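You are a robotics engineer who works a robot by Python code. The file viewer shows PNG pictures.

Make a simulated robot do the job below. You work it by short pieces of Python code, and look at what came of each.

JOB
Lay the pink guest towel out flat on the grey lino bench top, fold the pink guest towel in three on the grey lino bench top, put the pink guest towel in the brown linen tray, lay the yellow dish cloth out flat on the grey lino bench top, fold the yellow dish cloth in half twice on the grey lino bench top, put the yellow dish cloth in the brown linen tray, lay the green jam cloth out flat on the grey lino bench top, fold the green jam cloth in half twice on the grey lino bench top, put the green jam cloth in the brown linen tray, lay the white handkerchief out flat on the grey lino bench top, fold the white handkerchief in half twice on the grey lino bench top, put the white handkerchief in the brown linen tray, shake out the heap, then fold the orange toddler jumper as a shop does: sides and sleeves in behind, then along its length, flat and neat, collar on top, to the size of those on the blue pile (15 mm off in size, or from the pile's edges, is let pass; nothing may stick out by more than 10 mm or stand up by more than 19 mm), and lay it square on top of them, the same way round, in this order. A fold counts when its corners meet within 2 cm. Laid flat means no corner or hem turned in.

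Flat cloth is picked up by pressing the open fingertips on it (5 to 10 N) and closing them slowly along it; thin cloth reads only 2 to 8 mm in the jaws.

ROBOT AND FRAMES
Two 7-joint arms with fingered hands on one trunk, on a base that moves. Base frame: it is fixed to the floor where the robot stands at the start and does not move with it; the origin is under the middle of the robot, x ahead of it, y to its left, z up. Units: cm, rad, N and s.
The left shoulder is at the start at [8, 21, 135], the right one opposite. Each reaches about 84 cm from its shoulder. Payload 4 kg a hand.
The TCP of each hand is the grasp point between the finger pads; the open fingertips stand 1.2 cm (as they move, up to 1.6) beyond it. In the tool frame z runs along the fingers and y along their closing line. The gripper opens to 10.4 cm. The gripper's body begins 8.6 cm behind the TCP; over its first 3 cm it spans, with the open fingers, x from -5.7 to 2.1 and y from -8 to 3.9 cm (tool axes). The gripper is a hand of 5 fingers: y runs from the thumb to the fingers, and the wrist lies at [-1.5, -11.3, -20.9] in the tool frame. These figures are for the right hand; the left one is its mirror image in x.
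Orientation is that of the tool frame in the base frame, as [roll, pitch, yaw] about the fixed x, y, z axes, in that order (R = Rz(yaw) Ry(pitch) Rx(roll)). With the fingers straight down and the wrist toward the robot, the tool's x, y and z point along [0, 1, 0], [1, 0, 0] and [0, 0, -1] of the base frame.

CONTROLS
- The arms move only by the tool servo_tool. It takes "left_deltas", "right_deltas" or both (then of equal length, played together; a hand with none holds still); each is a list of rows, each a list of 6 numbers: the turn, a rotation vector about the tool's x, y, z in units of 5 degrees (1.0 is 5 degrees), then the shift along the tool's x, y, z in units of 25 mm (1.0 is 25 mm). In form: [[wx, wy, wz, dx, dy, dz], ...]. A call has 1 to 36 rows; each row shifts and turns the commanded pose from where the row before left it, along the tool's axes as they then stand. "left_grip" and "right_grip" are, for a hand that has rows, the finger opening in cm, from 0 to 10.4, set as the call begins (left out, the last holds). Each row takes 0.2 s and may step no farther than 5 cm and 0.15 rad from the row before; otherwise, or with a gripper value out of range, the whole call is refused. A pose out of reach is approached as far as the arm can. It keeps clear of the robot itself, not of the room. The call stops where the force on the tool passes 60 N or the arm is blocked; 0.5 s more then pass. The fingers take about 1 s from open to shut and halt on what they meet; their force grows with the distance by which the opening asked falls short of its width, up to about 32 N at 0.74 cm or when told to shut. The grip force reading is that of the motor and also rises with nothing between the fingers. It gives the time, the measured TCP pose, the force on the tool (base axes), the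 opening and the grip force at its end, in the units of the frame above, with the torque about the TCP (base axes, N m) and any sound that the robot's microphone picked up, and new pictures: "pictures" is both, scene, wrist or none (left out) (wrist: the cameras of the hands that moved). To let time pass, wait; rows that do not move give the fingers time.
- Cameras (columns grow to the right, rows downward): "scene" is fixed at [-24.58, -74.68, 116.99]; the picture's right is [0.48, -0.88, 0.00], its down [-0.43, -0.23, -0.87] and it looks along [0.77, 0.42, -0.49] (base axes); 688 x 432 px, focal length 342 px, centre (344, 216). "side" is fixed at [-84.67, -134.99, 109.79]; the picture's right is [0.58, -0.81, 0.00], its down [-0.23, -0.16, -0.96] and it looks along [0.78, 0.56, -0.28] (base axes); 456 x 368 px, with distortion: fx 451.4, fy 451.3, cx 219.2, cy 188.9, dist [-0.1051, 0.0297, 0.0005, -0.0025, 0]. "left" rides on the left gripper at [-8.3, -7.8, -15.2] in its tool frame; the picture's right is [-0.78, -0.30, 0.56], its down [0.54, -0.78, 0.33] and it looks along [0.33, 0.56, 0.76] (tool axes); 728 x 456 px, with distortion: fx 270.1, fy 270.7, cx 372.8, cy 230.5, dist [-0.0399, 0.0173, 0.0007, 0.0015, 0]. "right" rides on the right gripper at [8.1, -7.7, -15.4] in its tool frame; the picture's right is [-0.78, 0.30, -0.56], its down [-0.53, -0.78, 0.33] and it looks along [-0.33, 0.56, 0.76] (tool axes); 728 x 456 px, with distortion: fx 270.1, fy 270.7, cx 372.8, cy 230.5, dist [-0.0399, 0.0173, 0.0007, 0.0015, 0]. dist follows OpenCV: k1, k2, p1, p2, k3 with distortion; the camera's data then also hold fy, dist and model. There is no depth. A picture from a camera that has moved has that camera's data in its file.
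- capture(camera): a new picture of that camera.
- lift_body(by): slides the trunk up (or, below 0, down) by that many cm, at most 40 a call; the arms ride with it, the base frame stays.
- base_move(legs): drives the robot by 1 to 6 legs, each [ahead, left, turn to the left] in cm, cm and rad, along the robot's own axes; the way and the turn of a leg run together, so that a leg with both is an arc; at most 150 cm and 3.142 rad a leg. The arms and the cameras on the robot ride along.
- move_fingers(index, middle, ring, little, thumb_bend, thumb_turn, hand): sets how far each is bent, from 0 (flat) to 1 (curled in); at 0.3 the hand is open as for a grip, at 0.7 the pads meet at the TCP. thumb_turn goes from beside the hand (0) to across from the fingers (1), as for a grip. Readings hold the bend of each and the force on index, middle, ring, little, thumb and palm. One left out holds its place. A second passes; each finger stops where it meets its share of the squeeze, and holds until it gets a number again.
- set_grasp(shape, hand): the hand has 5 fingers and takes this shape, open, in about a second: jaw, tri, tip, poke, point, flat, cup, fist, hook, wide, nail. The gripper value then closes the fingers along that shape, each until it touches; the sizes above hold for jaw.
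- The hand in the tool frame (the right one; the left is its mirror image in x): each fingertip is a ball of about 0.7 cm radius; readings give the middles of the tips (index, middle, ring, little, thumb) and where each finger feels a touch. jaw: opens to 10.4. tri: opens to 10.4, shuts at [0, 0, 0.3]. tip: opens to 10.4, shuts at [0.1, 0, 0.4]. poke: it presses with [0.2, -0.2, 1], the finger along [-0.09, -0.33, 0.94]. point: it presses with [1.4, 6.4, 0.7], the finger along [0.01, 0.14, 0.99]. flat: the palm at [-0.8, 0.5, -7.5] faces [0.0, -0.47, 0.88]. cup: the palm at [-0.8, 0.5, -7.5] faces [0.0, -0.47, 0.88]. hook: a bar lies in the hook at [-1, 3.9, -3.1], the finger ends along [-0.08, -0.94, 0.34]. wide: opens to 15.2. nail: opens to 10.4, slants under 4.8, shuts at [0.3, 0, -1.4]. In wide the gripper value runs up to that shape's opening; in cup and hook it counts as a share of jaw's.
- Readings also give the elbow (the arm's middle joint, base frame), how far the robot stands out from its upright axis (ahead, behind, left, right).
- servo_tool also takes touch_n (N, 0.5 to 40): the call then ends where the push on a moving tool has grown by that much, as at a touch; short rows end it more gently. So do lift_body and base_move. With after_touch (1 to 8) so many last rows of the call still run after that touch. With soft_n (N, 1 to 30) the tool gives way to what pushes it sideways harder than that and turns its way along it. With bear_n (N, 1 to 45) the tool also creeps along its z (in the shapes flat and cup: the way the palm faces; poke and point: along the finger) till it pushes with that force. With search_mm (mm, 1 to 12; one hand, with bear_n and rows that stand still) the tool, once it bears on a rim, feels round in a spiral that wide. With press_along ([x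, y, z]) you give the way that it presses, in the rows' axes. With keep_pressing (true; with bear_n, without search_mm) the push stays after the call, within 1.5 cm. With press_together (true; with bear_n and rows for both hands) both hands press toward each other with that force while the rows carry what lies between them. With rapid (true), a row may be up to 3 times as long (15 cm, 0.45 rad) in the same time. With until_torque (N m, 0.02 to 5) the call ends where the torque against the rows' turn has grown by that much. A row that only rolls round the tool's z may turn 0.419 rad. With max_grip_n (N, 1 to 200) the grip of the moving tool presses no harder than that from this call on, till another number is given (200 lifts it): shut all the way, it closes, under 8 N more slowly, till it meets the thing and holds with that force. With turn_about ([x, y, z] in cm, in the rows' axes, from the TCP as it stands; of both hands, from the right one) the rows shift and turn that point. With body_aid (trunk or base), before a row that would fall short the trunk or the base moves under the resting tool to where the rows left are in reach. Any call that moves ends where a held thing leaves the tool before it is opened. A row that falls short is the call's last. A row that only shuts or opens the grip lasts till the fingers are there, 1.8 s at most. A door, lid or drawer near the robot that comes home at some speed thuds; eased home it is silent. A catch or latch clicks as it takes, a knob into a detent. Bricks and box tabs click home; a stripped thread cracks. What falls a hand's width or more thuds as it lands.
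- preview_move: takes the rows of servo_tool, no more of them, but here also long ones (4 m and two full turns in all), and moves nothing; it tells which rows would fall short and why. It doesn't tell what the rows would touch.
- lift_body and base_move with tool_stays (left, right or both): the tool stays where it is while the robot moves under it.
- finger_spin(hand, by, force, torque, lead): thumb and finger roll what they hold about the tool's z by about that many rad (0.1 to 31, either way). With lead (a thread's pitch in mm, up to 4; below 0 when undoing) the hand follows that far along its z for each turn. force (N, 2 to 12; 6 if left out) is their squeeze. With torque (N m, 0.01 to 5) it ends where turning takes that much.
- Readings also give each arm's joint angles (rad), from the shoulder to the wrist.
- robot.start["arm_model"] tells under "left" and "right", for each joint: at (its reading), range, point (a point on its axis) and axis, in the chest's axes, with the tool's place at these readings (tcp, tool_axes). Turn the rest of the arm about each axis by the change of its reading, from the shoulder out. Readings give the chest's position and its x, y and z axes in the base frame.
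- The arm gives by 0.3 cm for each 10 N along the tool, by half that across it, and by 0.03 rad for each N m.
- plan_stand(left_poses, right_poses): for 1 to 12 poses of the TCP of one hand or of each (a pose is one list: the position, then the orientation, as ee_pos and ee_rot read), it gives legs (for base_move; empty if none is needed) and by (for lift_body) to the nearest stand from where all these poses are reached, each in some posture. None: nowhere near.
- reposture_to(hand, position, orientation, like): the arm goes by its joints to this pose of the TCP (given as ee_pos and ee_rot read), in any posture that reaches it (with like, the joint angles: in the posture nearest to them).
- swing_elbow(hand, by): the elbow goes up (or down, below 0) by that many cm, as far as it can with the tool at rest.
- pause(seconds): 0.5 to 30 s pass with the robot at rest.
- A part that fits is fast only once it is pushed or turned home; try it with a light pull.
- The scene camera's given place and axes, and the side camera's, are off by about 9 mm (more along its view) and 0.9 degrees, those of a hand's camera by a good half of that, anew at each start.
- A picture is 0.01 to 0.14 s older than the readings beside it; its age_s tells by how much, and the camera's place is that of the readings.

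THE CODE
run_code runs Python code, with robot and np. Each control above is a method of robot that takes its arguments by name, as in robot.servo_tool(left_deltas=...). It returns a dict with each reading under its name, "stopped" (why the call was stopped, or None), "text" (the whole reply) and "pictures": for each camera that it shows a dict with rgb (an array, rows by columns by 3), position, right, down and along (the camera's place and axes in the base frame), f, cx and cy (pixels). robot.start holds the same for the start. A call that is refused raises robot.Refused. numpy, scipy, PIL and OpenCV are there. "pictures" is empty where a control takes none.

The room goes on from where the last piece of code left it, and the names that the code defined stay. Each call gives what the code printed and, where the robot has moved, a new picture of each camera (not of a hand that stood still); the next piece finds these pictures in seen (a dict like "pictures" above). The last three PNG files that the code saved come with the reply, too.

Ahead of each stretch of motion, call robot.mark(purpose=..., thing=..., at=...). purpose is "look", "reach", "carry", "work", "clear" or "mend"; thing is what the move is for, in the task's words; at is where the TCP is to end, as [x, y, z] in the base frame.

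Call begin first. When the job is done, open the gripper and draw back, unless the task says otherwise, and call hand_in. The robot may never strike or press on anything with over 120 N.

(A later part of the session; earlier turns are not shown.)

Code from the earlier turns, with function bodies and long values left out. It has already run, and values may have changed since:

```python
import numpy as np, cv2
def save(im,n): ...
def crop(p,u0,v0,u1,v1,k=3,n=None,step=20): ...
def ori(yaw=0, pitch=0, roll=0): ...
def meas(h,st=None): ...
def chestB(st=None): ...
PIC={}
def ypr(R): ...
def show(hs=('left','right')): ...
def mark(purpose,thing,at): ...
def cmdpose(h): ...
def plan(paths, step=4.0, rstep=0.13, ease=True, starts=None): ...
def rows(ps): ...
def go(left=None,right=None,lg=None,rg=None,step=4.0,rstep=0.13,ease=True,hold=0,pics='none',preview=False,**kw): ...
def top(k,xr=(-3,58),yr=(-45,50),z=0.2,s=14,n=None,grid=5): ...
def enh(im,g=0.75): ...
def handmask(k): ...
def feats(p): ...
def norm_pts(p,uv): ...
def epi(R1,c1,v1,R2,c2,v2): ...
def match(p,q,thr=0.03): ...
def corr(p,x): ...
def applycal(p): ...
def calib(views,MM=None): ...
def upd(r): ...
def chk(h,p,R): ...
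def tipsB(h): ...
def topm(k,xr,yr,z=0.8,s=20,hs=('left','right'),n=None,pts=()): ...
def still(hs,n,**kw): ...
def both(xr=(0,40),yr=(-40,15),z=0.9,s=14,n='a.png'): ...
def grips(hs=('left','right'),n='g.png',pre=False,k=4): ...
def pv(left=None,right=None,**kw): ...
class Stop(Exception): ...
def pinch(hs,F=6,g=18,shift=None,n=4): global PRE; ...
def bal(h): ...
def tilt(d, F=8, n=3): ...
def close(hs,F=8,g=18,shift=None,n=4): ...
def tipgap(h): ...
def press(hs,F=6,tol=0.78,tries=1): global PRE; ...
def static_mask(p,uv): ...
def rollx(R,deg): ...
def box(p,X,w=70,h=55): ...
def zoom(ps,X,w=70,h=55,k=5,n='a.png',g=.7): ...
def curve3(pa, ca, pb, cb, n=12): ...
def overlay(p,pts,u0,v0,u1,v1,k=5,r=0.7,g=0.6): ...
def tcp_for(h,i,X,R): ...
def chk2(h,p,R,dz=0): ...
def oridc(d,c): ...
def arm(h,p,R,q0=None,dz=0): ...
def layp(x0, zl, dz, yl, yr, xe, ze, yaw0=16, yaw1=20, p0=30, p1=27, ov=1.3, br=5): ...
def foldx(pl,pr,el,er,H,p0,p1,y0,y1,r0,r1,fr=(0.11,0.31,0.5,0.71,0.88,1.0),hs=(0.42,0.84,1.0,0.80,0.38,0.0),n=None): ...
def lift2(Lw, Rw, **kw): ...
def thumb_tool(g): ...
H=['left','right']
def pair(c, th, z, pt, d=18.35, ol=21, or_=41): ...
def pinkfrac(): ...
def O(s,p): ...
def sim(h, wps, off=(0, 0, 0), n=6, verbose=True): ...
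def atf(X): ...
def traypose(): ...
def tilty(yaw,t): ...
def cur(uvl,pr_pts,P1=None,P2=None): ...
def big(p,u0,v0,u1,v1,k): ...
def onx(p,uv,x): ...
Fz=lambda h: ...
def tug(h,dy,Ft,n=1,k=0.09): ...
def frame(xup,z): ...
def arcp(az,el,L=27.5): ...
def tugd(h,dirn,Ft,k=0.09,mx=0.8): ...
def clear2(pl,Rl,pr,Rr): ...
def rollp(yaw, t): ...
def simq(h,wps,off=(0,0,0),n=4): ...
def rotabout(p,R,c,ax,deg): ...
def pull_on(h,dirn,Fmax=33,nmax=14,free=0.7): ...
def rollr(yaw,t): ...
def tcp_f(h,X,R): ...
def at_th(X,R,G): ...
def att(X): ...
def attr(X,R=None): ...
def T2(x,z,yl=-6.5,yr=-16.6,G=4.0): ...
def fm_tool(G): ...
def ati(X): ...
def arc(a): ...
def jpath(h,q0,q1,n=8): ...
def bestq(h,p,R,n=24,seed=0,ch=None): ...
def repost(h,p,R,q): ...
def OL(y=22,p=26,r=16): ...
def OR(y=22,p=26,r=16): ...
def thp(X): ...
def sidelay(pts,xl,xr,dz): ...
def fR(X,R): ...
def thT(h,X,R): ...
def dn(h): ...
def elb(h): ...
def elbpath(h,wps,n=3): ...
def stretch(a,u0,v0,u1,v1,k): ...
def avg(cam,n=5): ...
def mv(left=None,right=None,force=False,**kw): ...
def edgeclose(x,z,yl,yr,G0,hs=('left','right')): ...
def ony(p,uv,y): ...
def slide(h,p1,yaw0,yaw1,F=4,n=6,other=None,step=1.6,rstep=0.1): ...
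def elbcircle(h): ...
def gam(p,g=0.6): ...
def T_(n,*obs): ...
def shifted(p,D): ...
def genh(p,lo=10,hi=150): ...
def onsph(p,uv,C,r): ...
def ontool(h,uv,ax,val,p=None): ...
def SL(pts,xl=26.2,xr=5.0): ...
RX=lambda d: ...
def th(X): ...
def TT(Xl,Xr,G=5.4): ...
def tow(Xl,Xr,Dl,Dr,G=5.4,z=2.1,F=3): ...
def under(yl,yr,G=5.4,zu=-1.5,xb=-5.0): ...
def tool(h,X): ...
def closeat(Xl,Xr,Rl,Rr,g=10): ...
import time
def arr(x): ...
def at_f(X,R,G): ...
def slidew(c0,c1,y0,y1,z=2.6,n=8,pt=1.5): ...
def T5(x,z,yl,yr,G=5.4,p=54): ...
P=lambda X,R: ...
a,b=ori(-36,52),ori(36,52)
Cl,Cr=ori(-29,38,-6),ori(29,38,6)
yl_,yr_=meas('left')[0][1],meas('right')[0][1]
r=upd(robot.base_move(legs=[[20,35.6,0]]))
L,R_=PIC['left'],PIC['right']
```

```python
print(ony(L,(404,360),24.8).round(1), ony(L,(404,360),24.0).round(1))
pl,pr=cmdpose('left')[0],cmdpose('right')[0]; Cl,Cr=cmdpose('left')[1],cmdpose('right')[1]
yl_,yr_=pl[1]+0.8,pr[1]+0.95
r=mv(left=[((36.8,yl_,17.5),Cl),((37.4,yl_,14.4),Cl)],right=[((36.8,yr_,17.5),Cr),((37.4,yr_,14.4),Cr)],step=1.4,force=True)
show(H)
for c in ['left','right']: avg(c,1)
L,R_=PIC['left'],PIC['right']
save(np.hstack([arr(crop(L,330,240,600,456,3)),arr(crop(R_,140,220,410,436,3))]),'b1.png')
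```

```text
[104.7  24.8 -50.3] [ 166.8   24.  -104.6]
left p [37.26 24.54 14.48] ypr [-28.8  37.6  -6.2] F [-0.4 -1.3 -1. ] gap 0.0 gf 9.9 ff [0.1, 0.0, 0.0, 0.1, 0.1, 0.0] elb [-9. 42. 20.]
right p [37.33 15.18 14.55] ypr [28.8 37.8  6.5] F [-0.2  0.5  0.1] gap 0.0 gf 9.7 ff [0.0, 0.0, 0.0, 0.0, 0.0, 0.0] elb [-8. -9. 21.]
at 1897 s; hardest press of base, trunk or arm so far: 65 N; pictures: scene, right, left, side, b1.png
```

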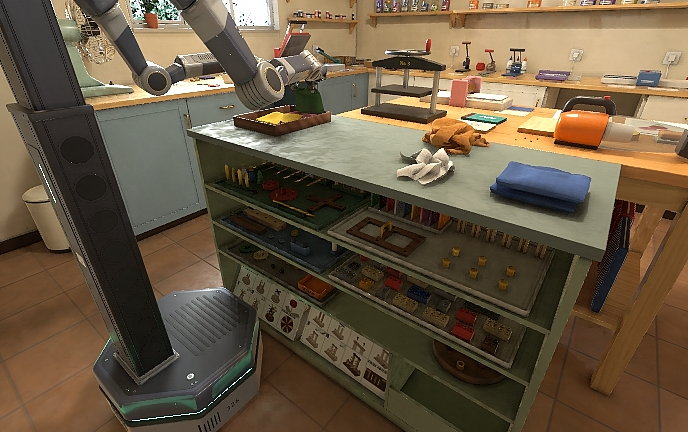

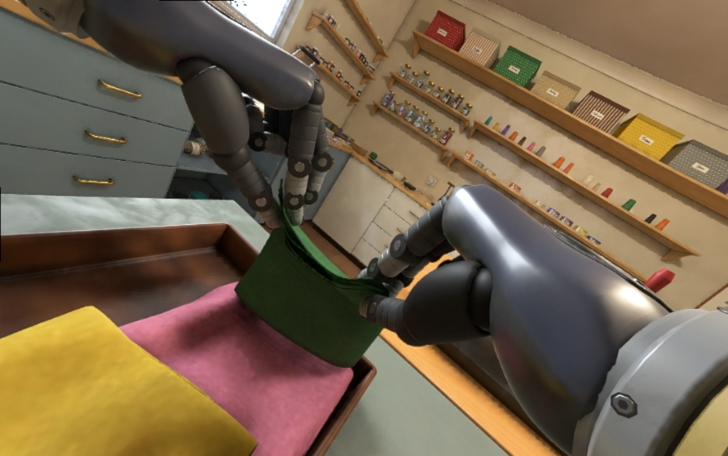

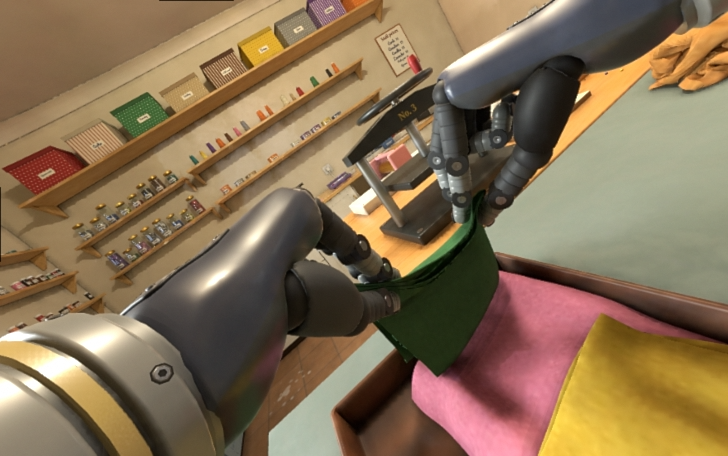

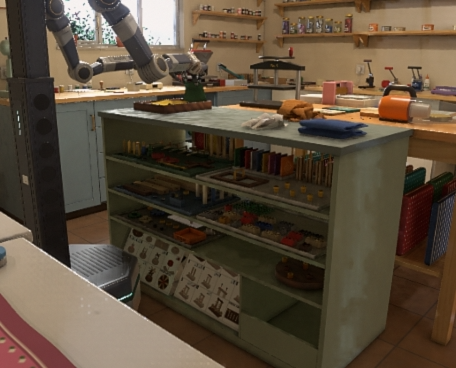

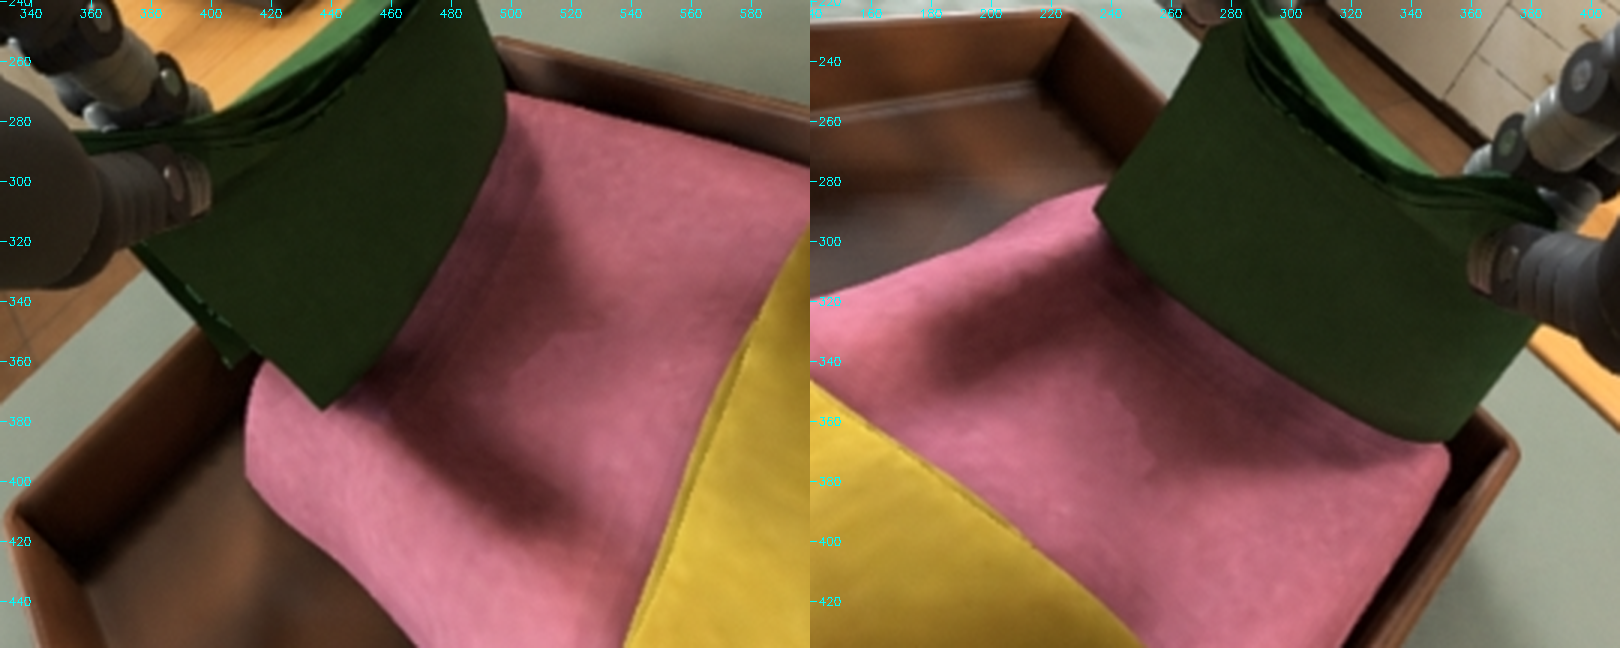

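```python
El,Er=ori(-27,26,-8),ori(27,26,8); Ml,Mr=ori(-28,32,-7),ori(28,32,7)
pts=[(35.4,13.6,Cl,Cr),(33.2,12.1,Cl,Cr),(31.3,10.0,Ml,Mr),(30.0,7.6,El,Er)]
r=mv(left=[((x,yl_,z),a) for x,z,a,b in pts],right=[((x,yr_,z),b) for x,z,a,b in pts],step=1.2,force=True)
show(H)
for c in ['left','right']: avg(c,2)
both((22,48),(6,38),z=3.3,s=24,n='a1.png')
```

```text
left p [30.05 24.2   7.57] ypr [-27.   26.   -8.2] F [-0.4 -1.4  0.5] gap 0.0 gf 9.8 ff [0.0, 0.0, 0.1, 0.0, 0.0, 0.0] elb [-15.  41.  18.]
right p [29.89 15.26  7.5 ] ypr [26.8 25.9  8.2] F [-0.1  1.1 -0.5] gap 0.0 gf 9.5 ff [0.0, 0.0, 0.0, 0.1, 0.0, 0.0] elb [-14.  -7.  19.]
at 1899 s; hardest press of base, trunk or arm so far: 65 N; pictures: scene, right, left, side, a1.png
```

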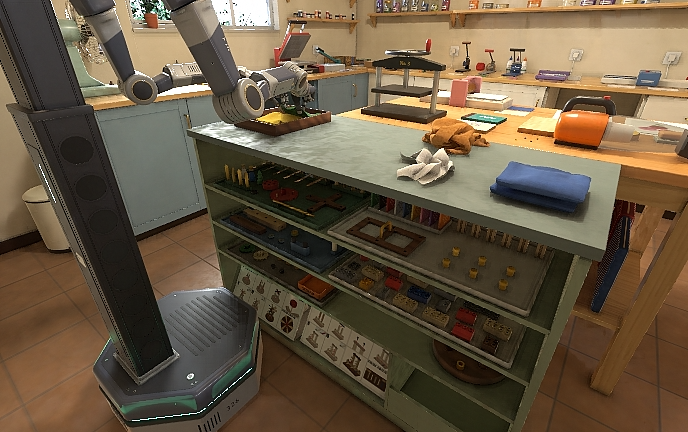

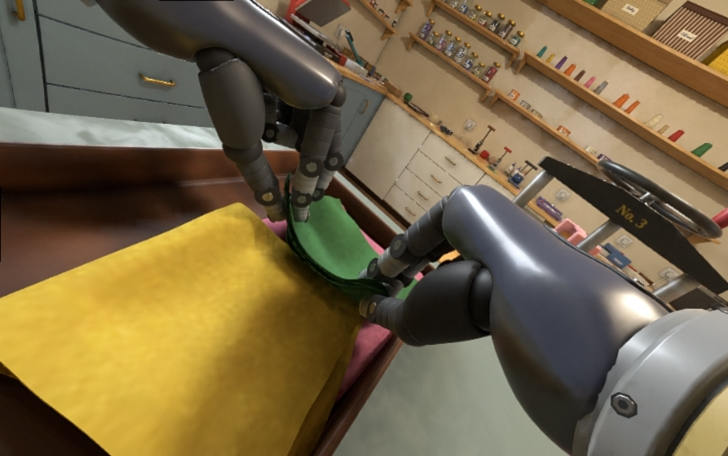

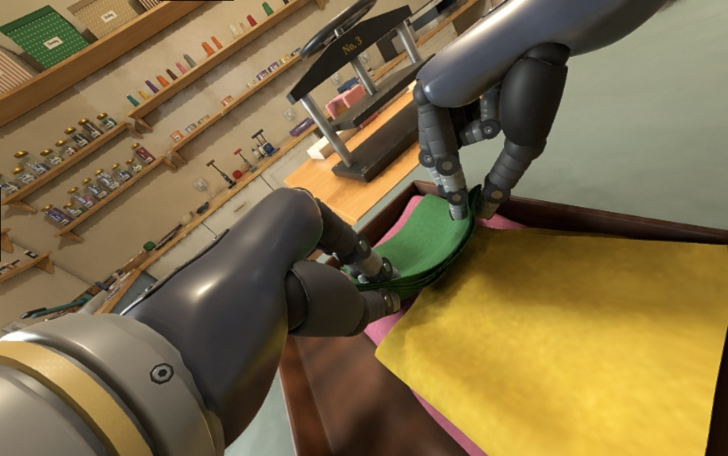

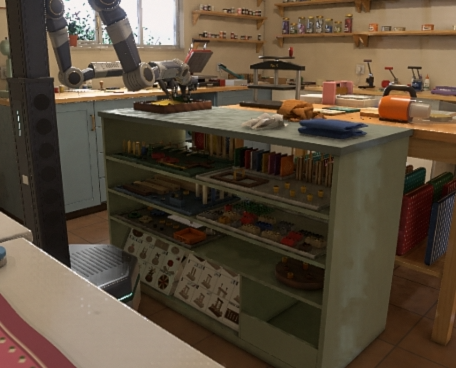

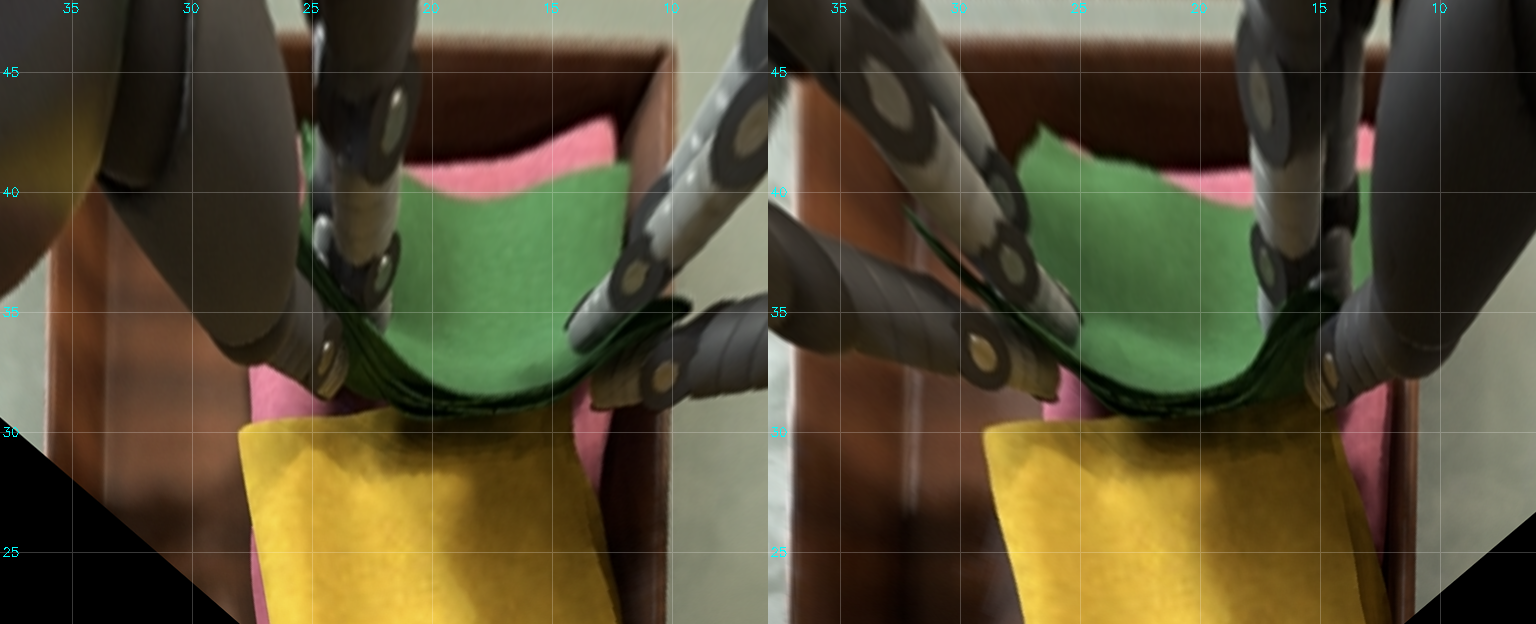

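```python
r=mv(left=[((29.4,yl_,6.7),El)],right=[((29.4,yr_,6.8),Er)],step=0.7,force=True)
mark('clear','green jam cloth',(27,19.7,14))
r=lift2([((28.4,yl_+0.7,7.6),El)],[((28.4,yr_-0.7,7.8),Er)],lg=5,rg=5,step=0.5,ease=False,hold=2,force=True)
for c in ['left','right']: avg(c,1)
show(H)
```

```text
left p [28.48 25.33  7.52] ypr [-27.   25.5  -7.7] F [-0.1  0.4  0.5] gap 5.01 gf 0.1 ff [0.1, 0.0, 0.0, 0.0, 0.0, 0.1] elb [-16.  41.  17.]
right p [28.27 14.23  7.89] ypr [27.2 26.1  7.7] F [-0.2 -0.1 -0.3] gap 4.95 gf 0.0 ff [0.0, 0.0, 0.0, 0.0, 0.0, 0.0] elb [-15.  -7.  18.]
at 1902 s; hardest press of base, trunk or arm so far: 65 N; pictures: scene, right, left, side
```

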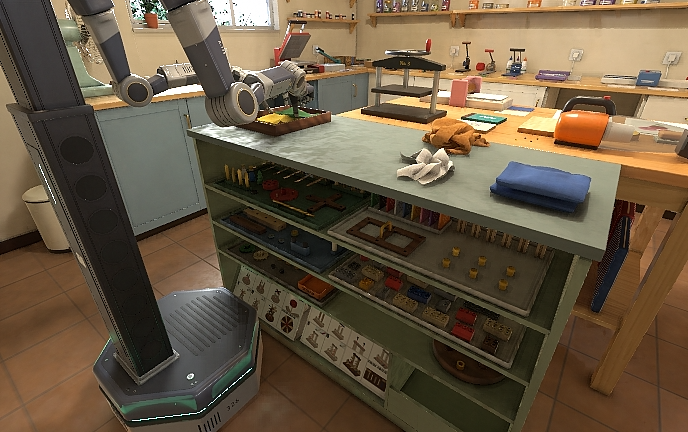

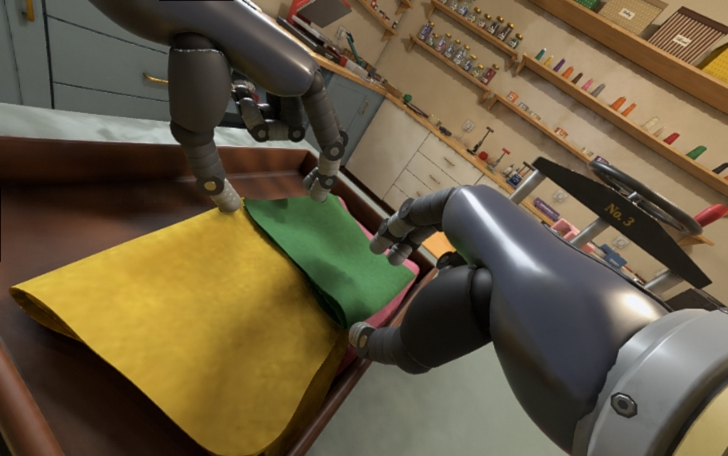

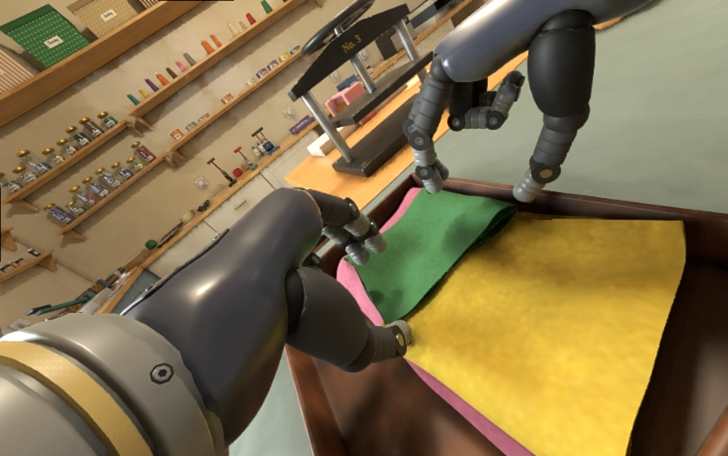

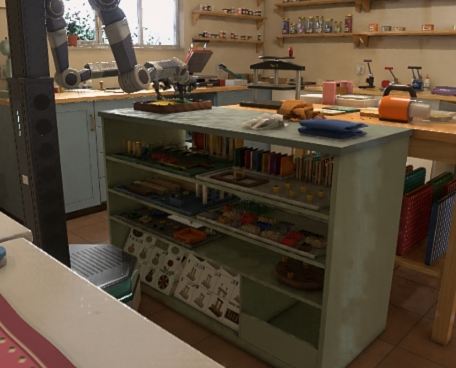

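```python
mark('clear','green jam cloth',(27,19.7,18))
r=mv(left=[((28.2,26,11),El),((27,29,17),ori(-35,14,-4))],right=[((28,13.5,11.3),Er),((27,10,17),ori(35,14,4))],step=2.5,force=True)
upd(robot.pause(seconds=1))
for c in ['left','right']: avg(c,3)
both((12,46),(6,38),z=4.0,s=24,n='a1.png')
```

```text
at 1905 s; hardest press of base, trunk or arm so far: 65 N; pictures: scene, right, left, side, a1.png
```

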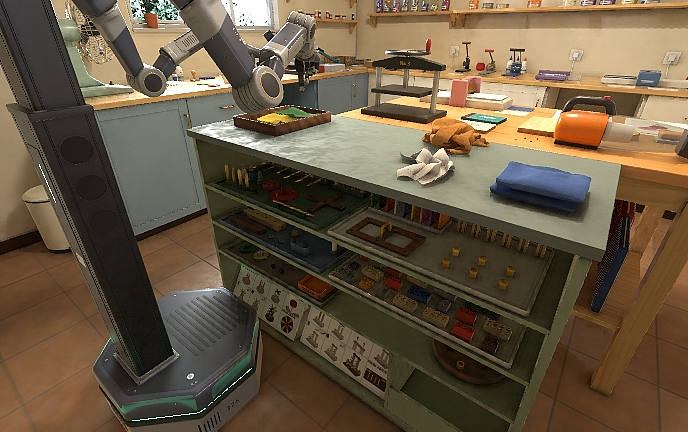

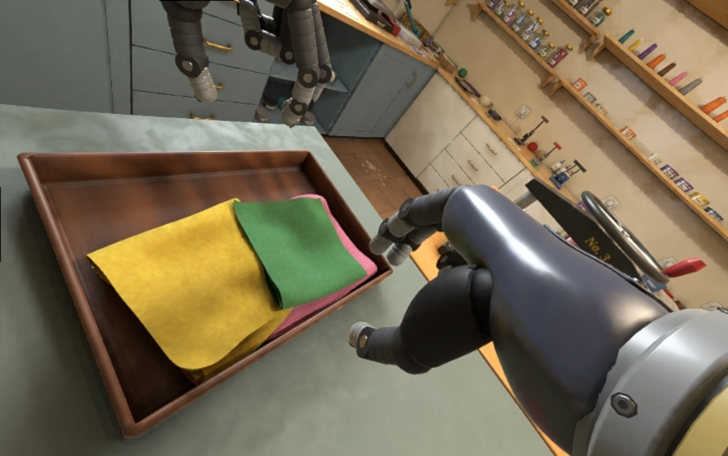

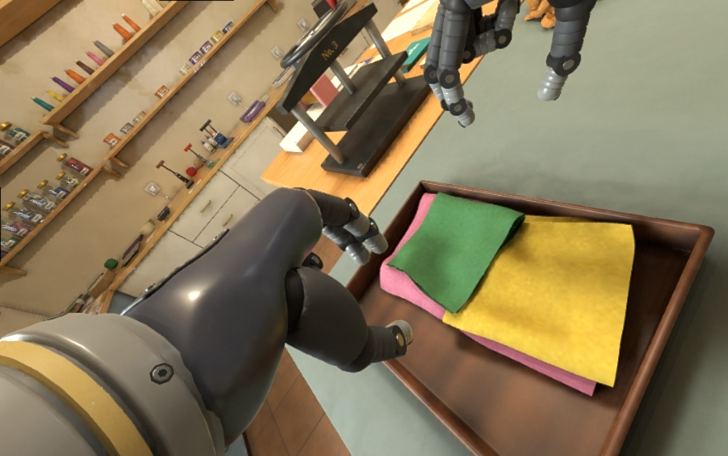

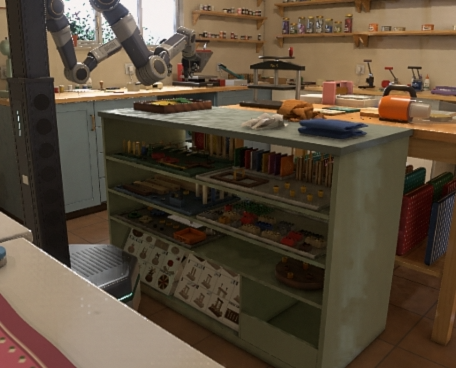

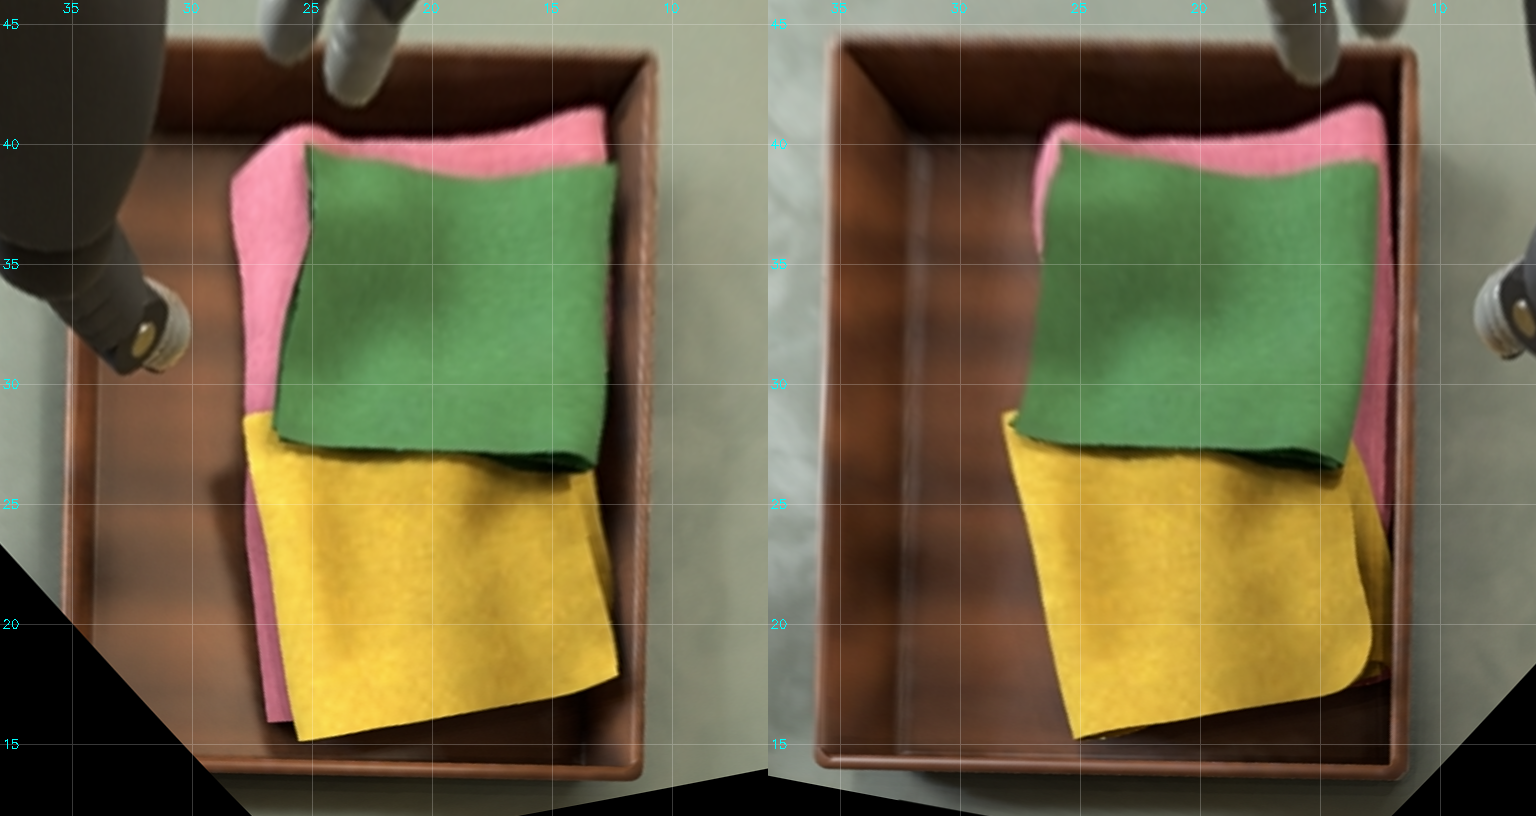

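```python
print(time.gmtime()[3:5])
mark('reach','white handkerchief',(16,-42,17))
r=upd(robot.base_move(legs=[[-11,-60,0]])); print(r['stopped'])
show(H); print(chestB()[0])
for c in ['left','right','scene']: avg(c,3)
both((-2,36),(-60,-26),z=1.2,s=24,n='a1.png')
```

```text
(16, 33)
None
left p [ 15.9  -31.57  17.  ] ypr [-34.9  14.3  -3.9] F [-0.4  0.2  0.5] gap 5.01 gf 0.1 ff [0.0, 0.0, 0.0, 0.1, 0.0, 0.0] elb [-22. -17.  19.]
right p [ 15.92 -50.29  16.88] ypr [35.1 14.3  3.8] F [-0.3 -0.5 -0.2] gap 4.95 gf 0.1 ff [0.1, 0.0, 0.0, 0.1, 0.0, 0.0] elb [-21. -71.  21.]
[-42.30818667 -41.74424294  46.54      ]
at 1908 s; hardest press of base, trunk or arm so far: 65 N; pictures: scene, right, left, side, a1.png
```

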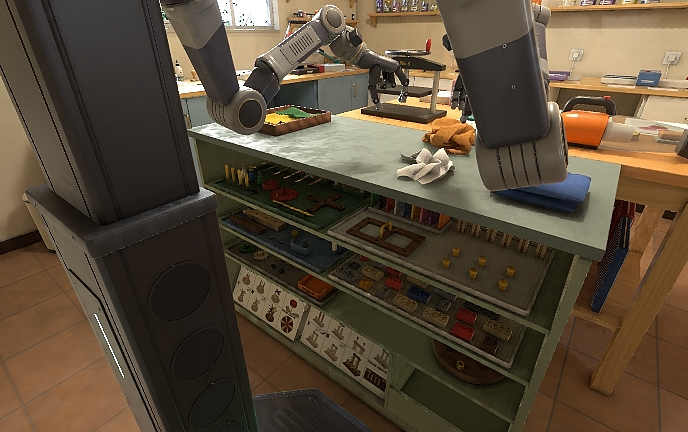

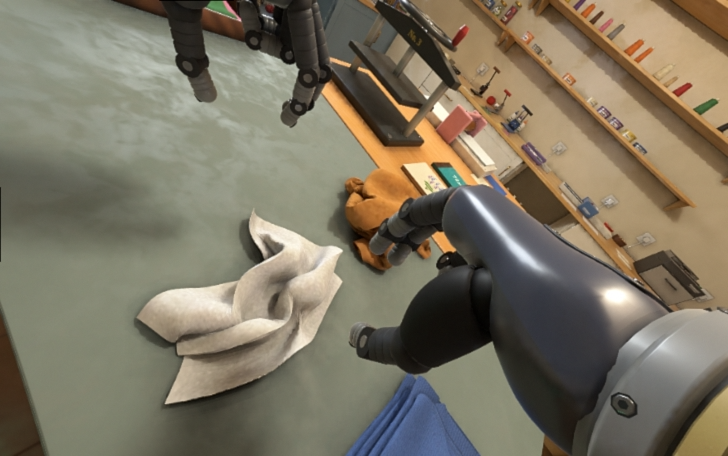

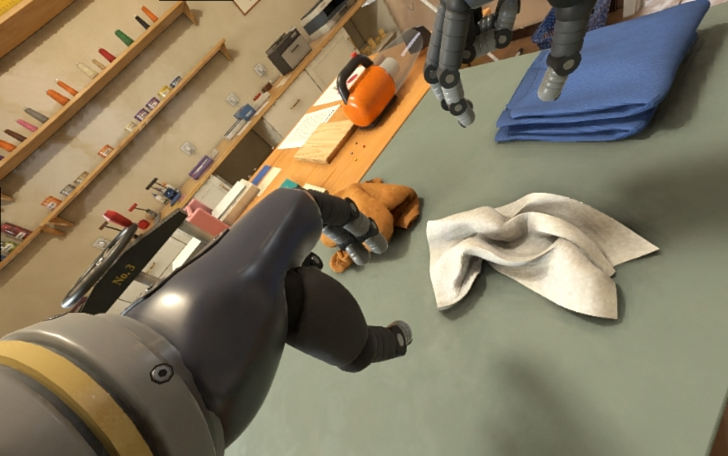

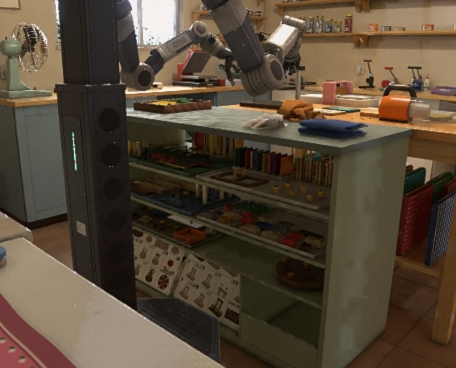

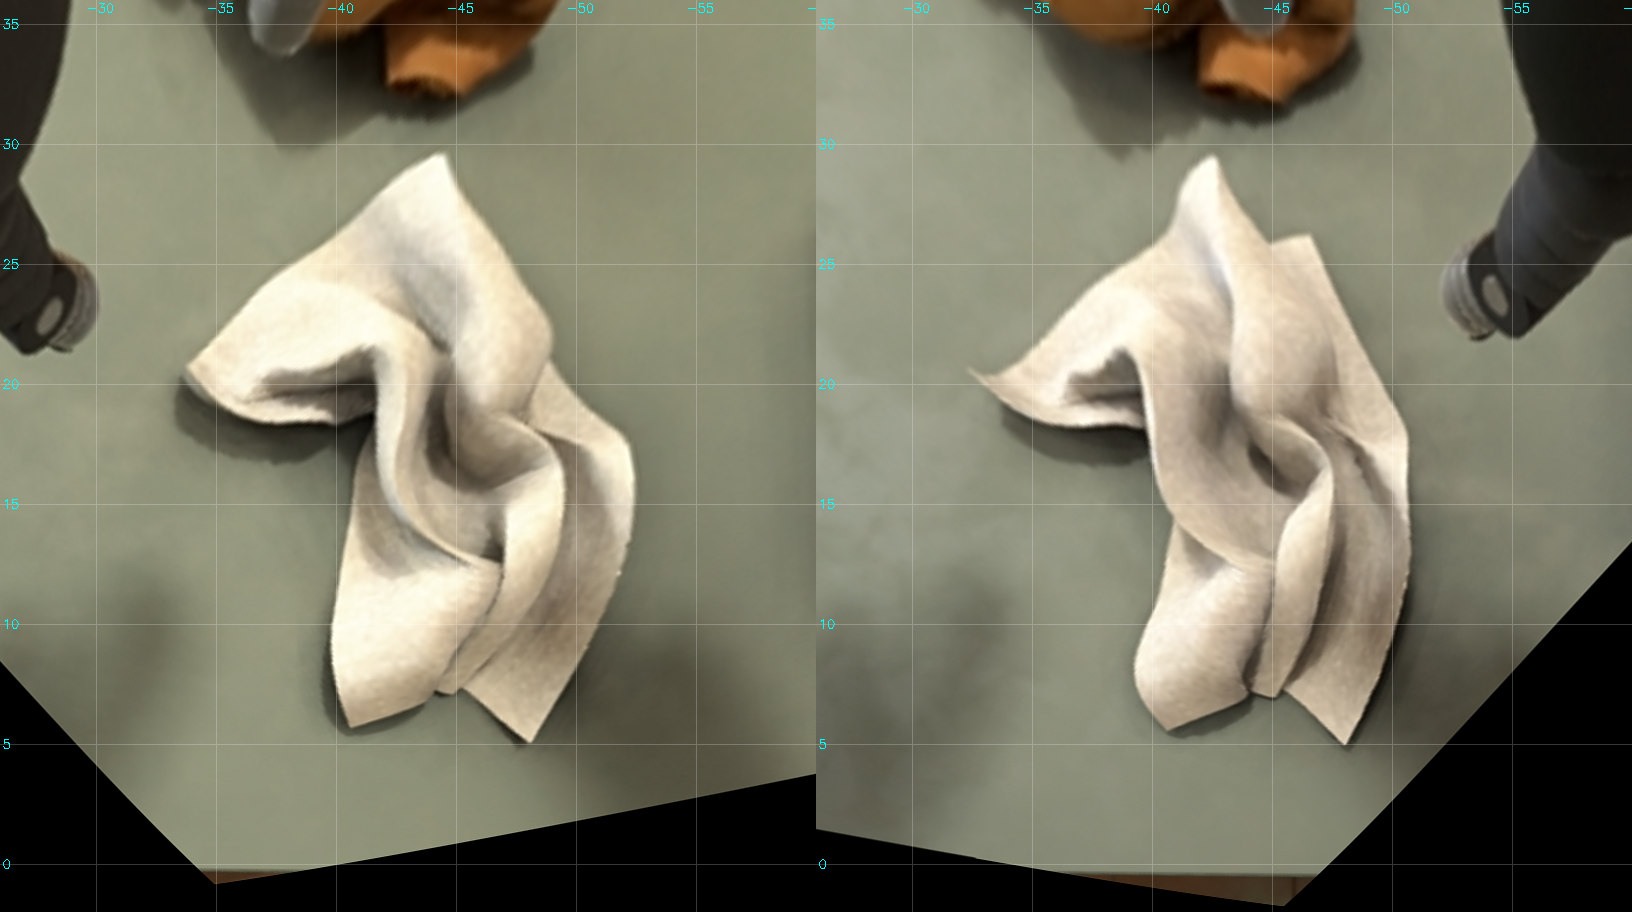

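```python
L,R_=PIC['left'],PIC['right']
T_('A',(L,(617,319)),(R_,(137,318))); T_('B',(L,(659,250)),(R_,(165,405))); T_('D',(L,(440,309)),(R_,(253,208))); T_('apex',(L,(427,223)),(R_,(342,251)))
KEEP_L2,KEEP_R2=L,R_
G=3.0
a,b=ori(-40,36),ori(40,36)
P=lambda X,R:(at_th(X,R,G),R)
wl=[P((6.3,-40.5,6.5),a),P((6.5,-40.9,2.3),a)]; wr=[P((9.0,-49.4,6.5),b),P((9.0,-49.0,2.3),b)]
print(pv(wl,wr)); print(elbpath('left',wl).round(0)[-1],elbpath('right',wr).round(0)[-1])
```

```text
A [  5.7 -40.6   0.9] [0.03, 0.03]
B [  5.  -48.1   0.8] [0.02, 0.02]
D [ 19.3 -33.6   3.1] [0.07, 0.07]
apex [ 27.7 -43.2   3.1] [0.07, 0.07]
True
[  5.  21. -30.] [  7. -22. -30.]
at 1908 s; hardest press of base, trunk or arm so far: 65 N; pictures: scene, side
```

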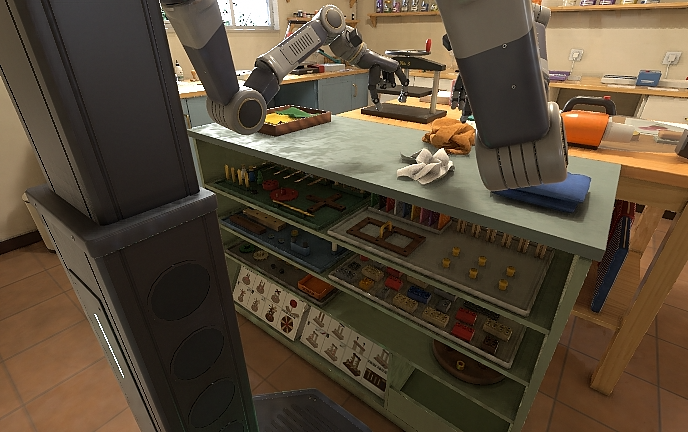

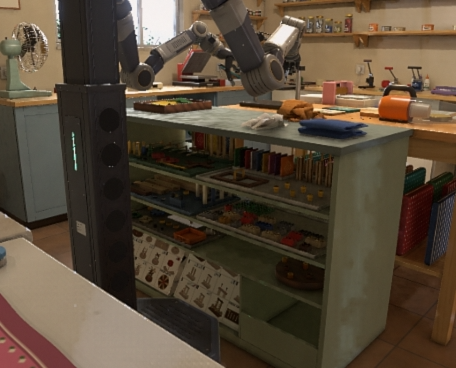

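```python
mark('reach','white handkerchief',(8,-44.5,3.5))
r=mv(wl,wr,lg=G,rg=G,step=2.5)
still(H,3,bear_n=3,press_along=dn('left'))
print(tipsB('left')[4].round(1),tipsB('right')[4].round(1))
mark('work','white handkerchief',(7,-31,3.5))
pl,pr=cmdpose('left')[0],cmdpose('right')[0]
r=mv(left=[(pl+[-0.7,11,0],a)],right=[(pr,b)],step=1.3,bear_n=3,press_along=dn('left'))
show(H)
for c in ['left','right']: avg(c,2)
both((-2,36),(-56,-22),z=1.0,s=24,n='a1.png')
```

```text
[  6.3 -41.1   2. ] [  8.9 -49.3   2. ]
left p [  7.03 -31.1    3.47] ypr [-40.   36.5  -0.1] F [ 1.1 -2.6  5.7] gap 3.12 gf 0.2 ff [0.1, 0.0, 0.0, 0.1, 1.8, 0.1] elb [-38. -22.  17.]
right p [ 10.23 -48.15   3.5 ] ypr [40.1 36.   0. ] F [-0.2  0.1  3.9] gap 3.03 gf 0.1 ff [0.0, 0.1, 0.0, 0.0, 0.0, 0.0] elb [-35. -64.  16.]
at 1914 s; hardest press of base, trunk or arm so far: 65 N; pictures: scene, right, left, side, a1.png
```

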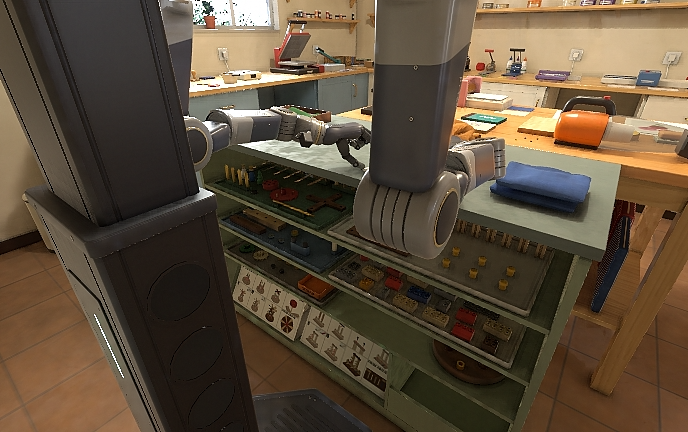

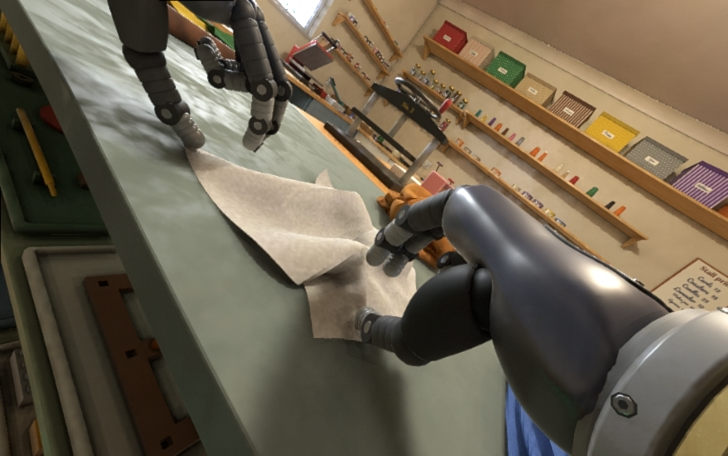

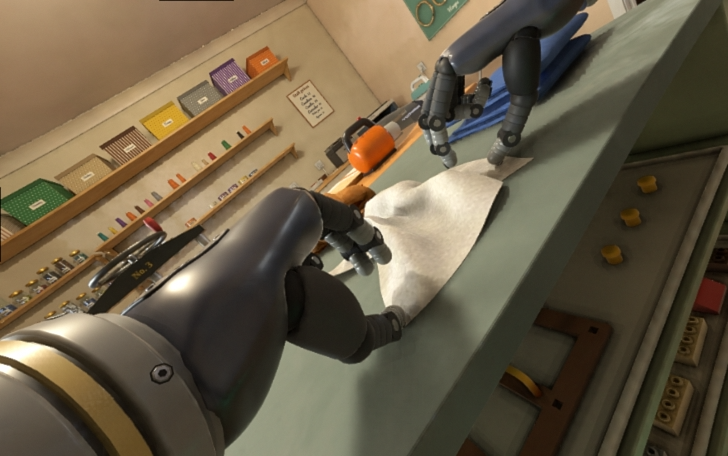

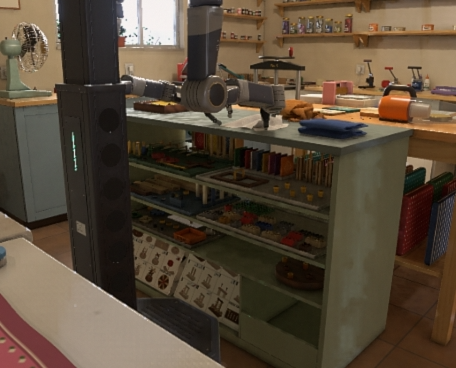

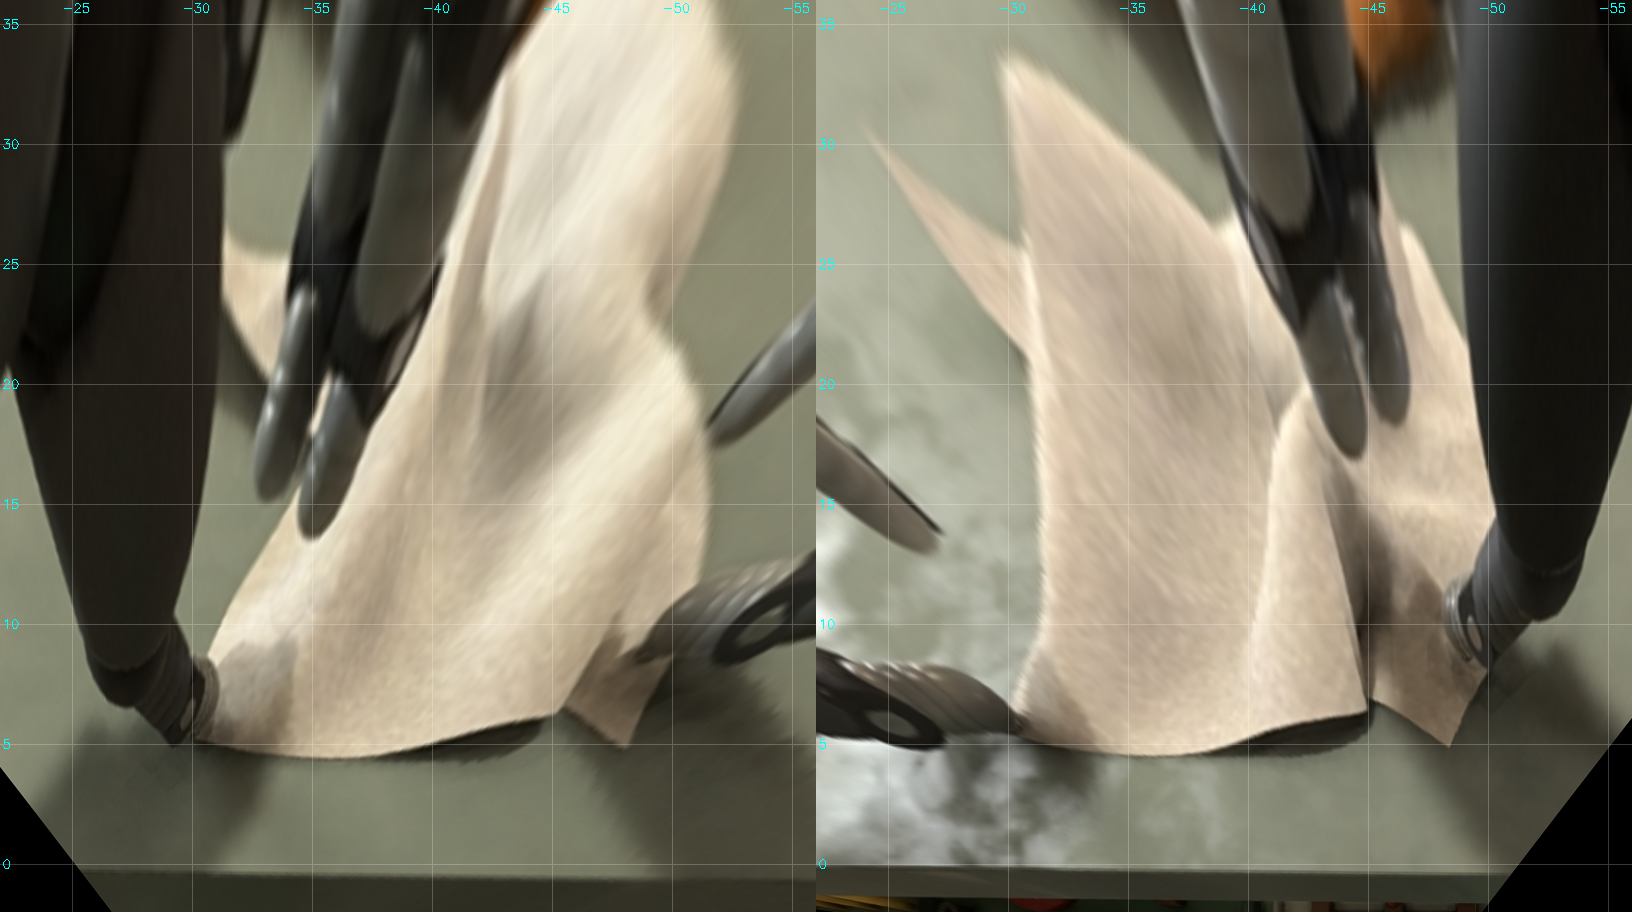

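```python
pl=cmdpose('left')[0]
r=mv(left=[(pl+[0.3,-0.3,2.0],a),P((7.0,-32.3,3.8),a),P((7.0,-32.3,2.25),a)],step=1.6)
still(H,3,bear_n=3,press_along=dn('left'))
pl,pr=cmdpose('left')[0],cmdpose('right')[0]
r=mv(left=[(pl+[-0.3,5.0,0],a)],right=[(pr,b)],step=1.0,bear_n=3,press_along=dn('left'))
show(H)
for c in ['left','right']: avg(c,2)
both((-2,36),(-56,-20),z=1.0,s=24,n='a1.png')
```

```text
left p [  7.88 -28.59   3.42] ypr [-40.1  35.8  -0.1] F [ 0.5 -2.3  4. ] gap 3.25 gf 0.1 ff [0.0, 0.1, 0.0, 0.1, 0.5, 0.0] elb [-37. -22.  16.]
right p [ 10.23 -48.03   3.66] ypr [40.1 35.9  0.1] F [0.5 0.4 0.5] gap 3.08 gf 0.1 ff [0.0, 0.0, 0.0, 0.0, 0.0, 0.0] elb [-35. -64.  16.]
at 1919 s; hardest press of base, trunk or arm so far: 65 N; pictures: scene, left, side, a1.png
```

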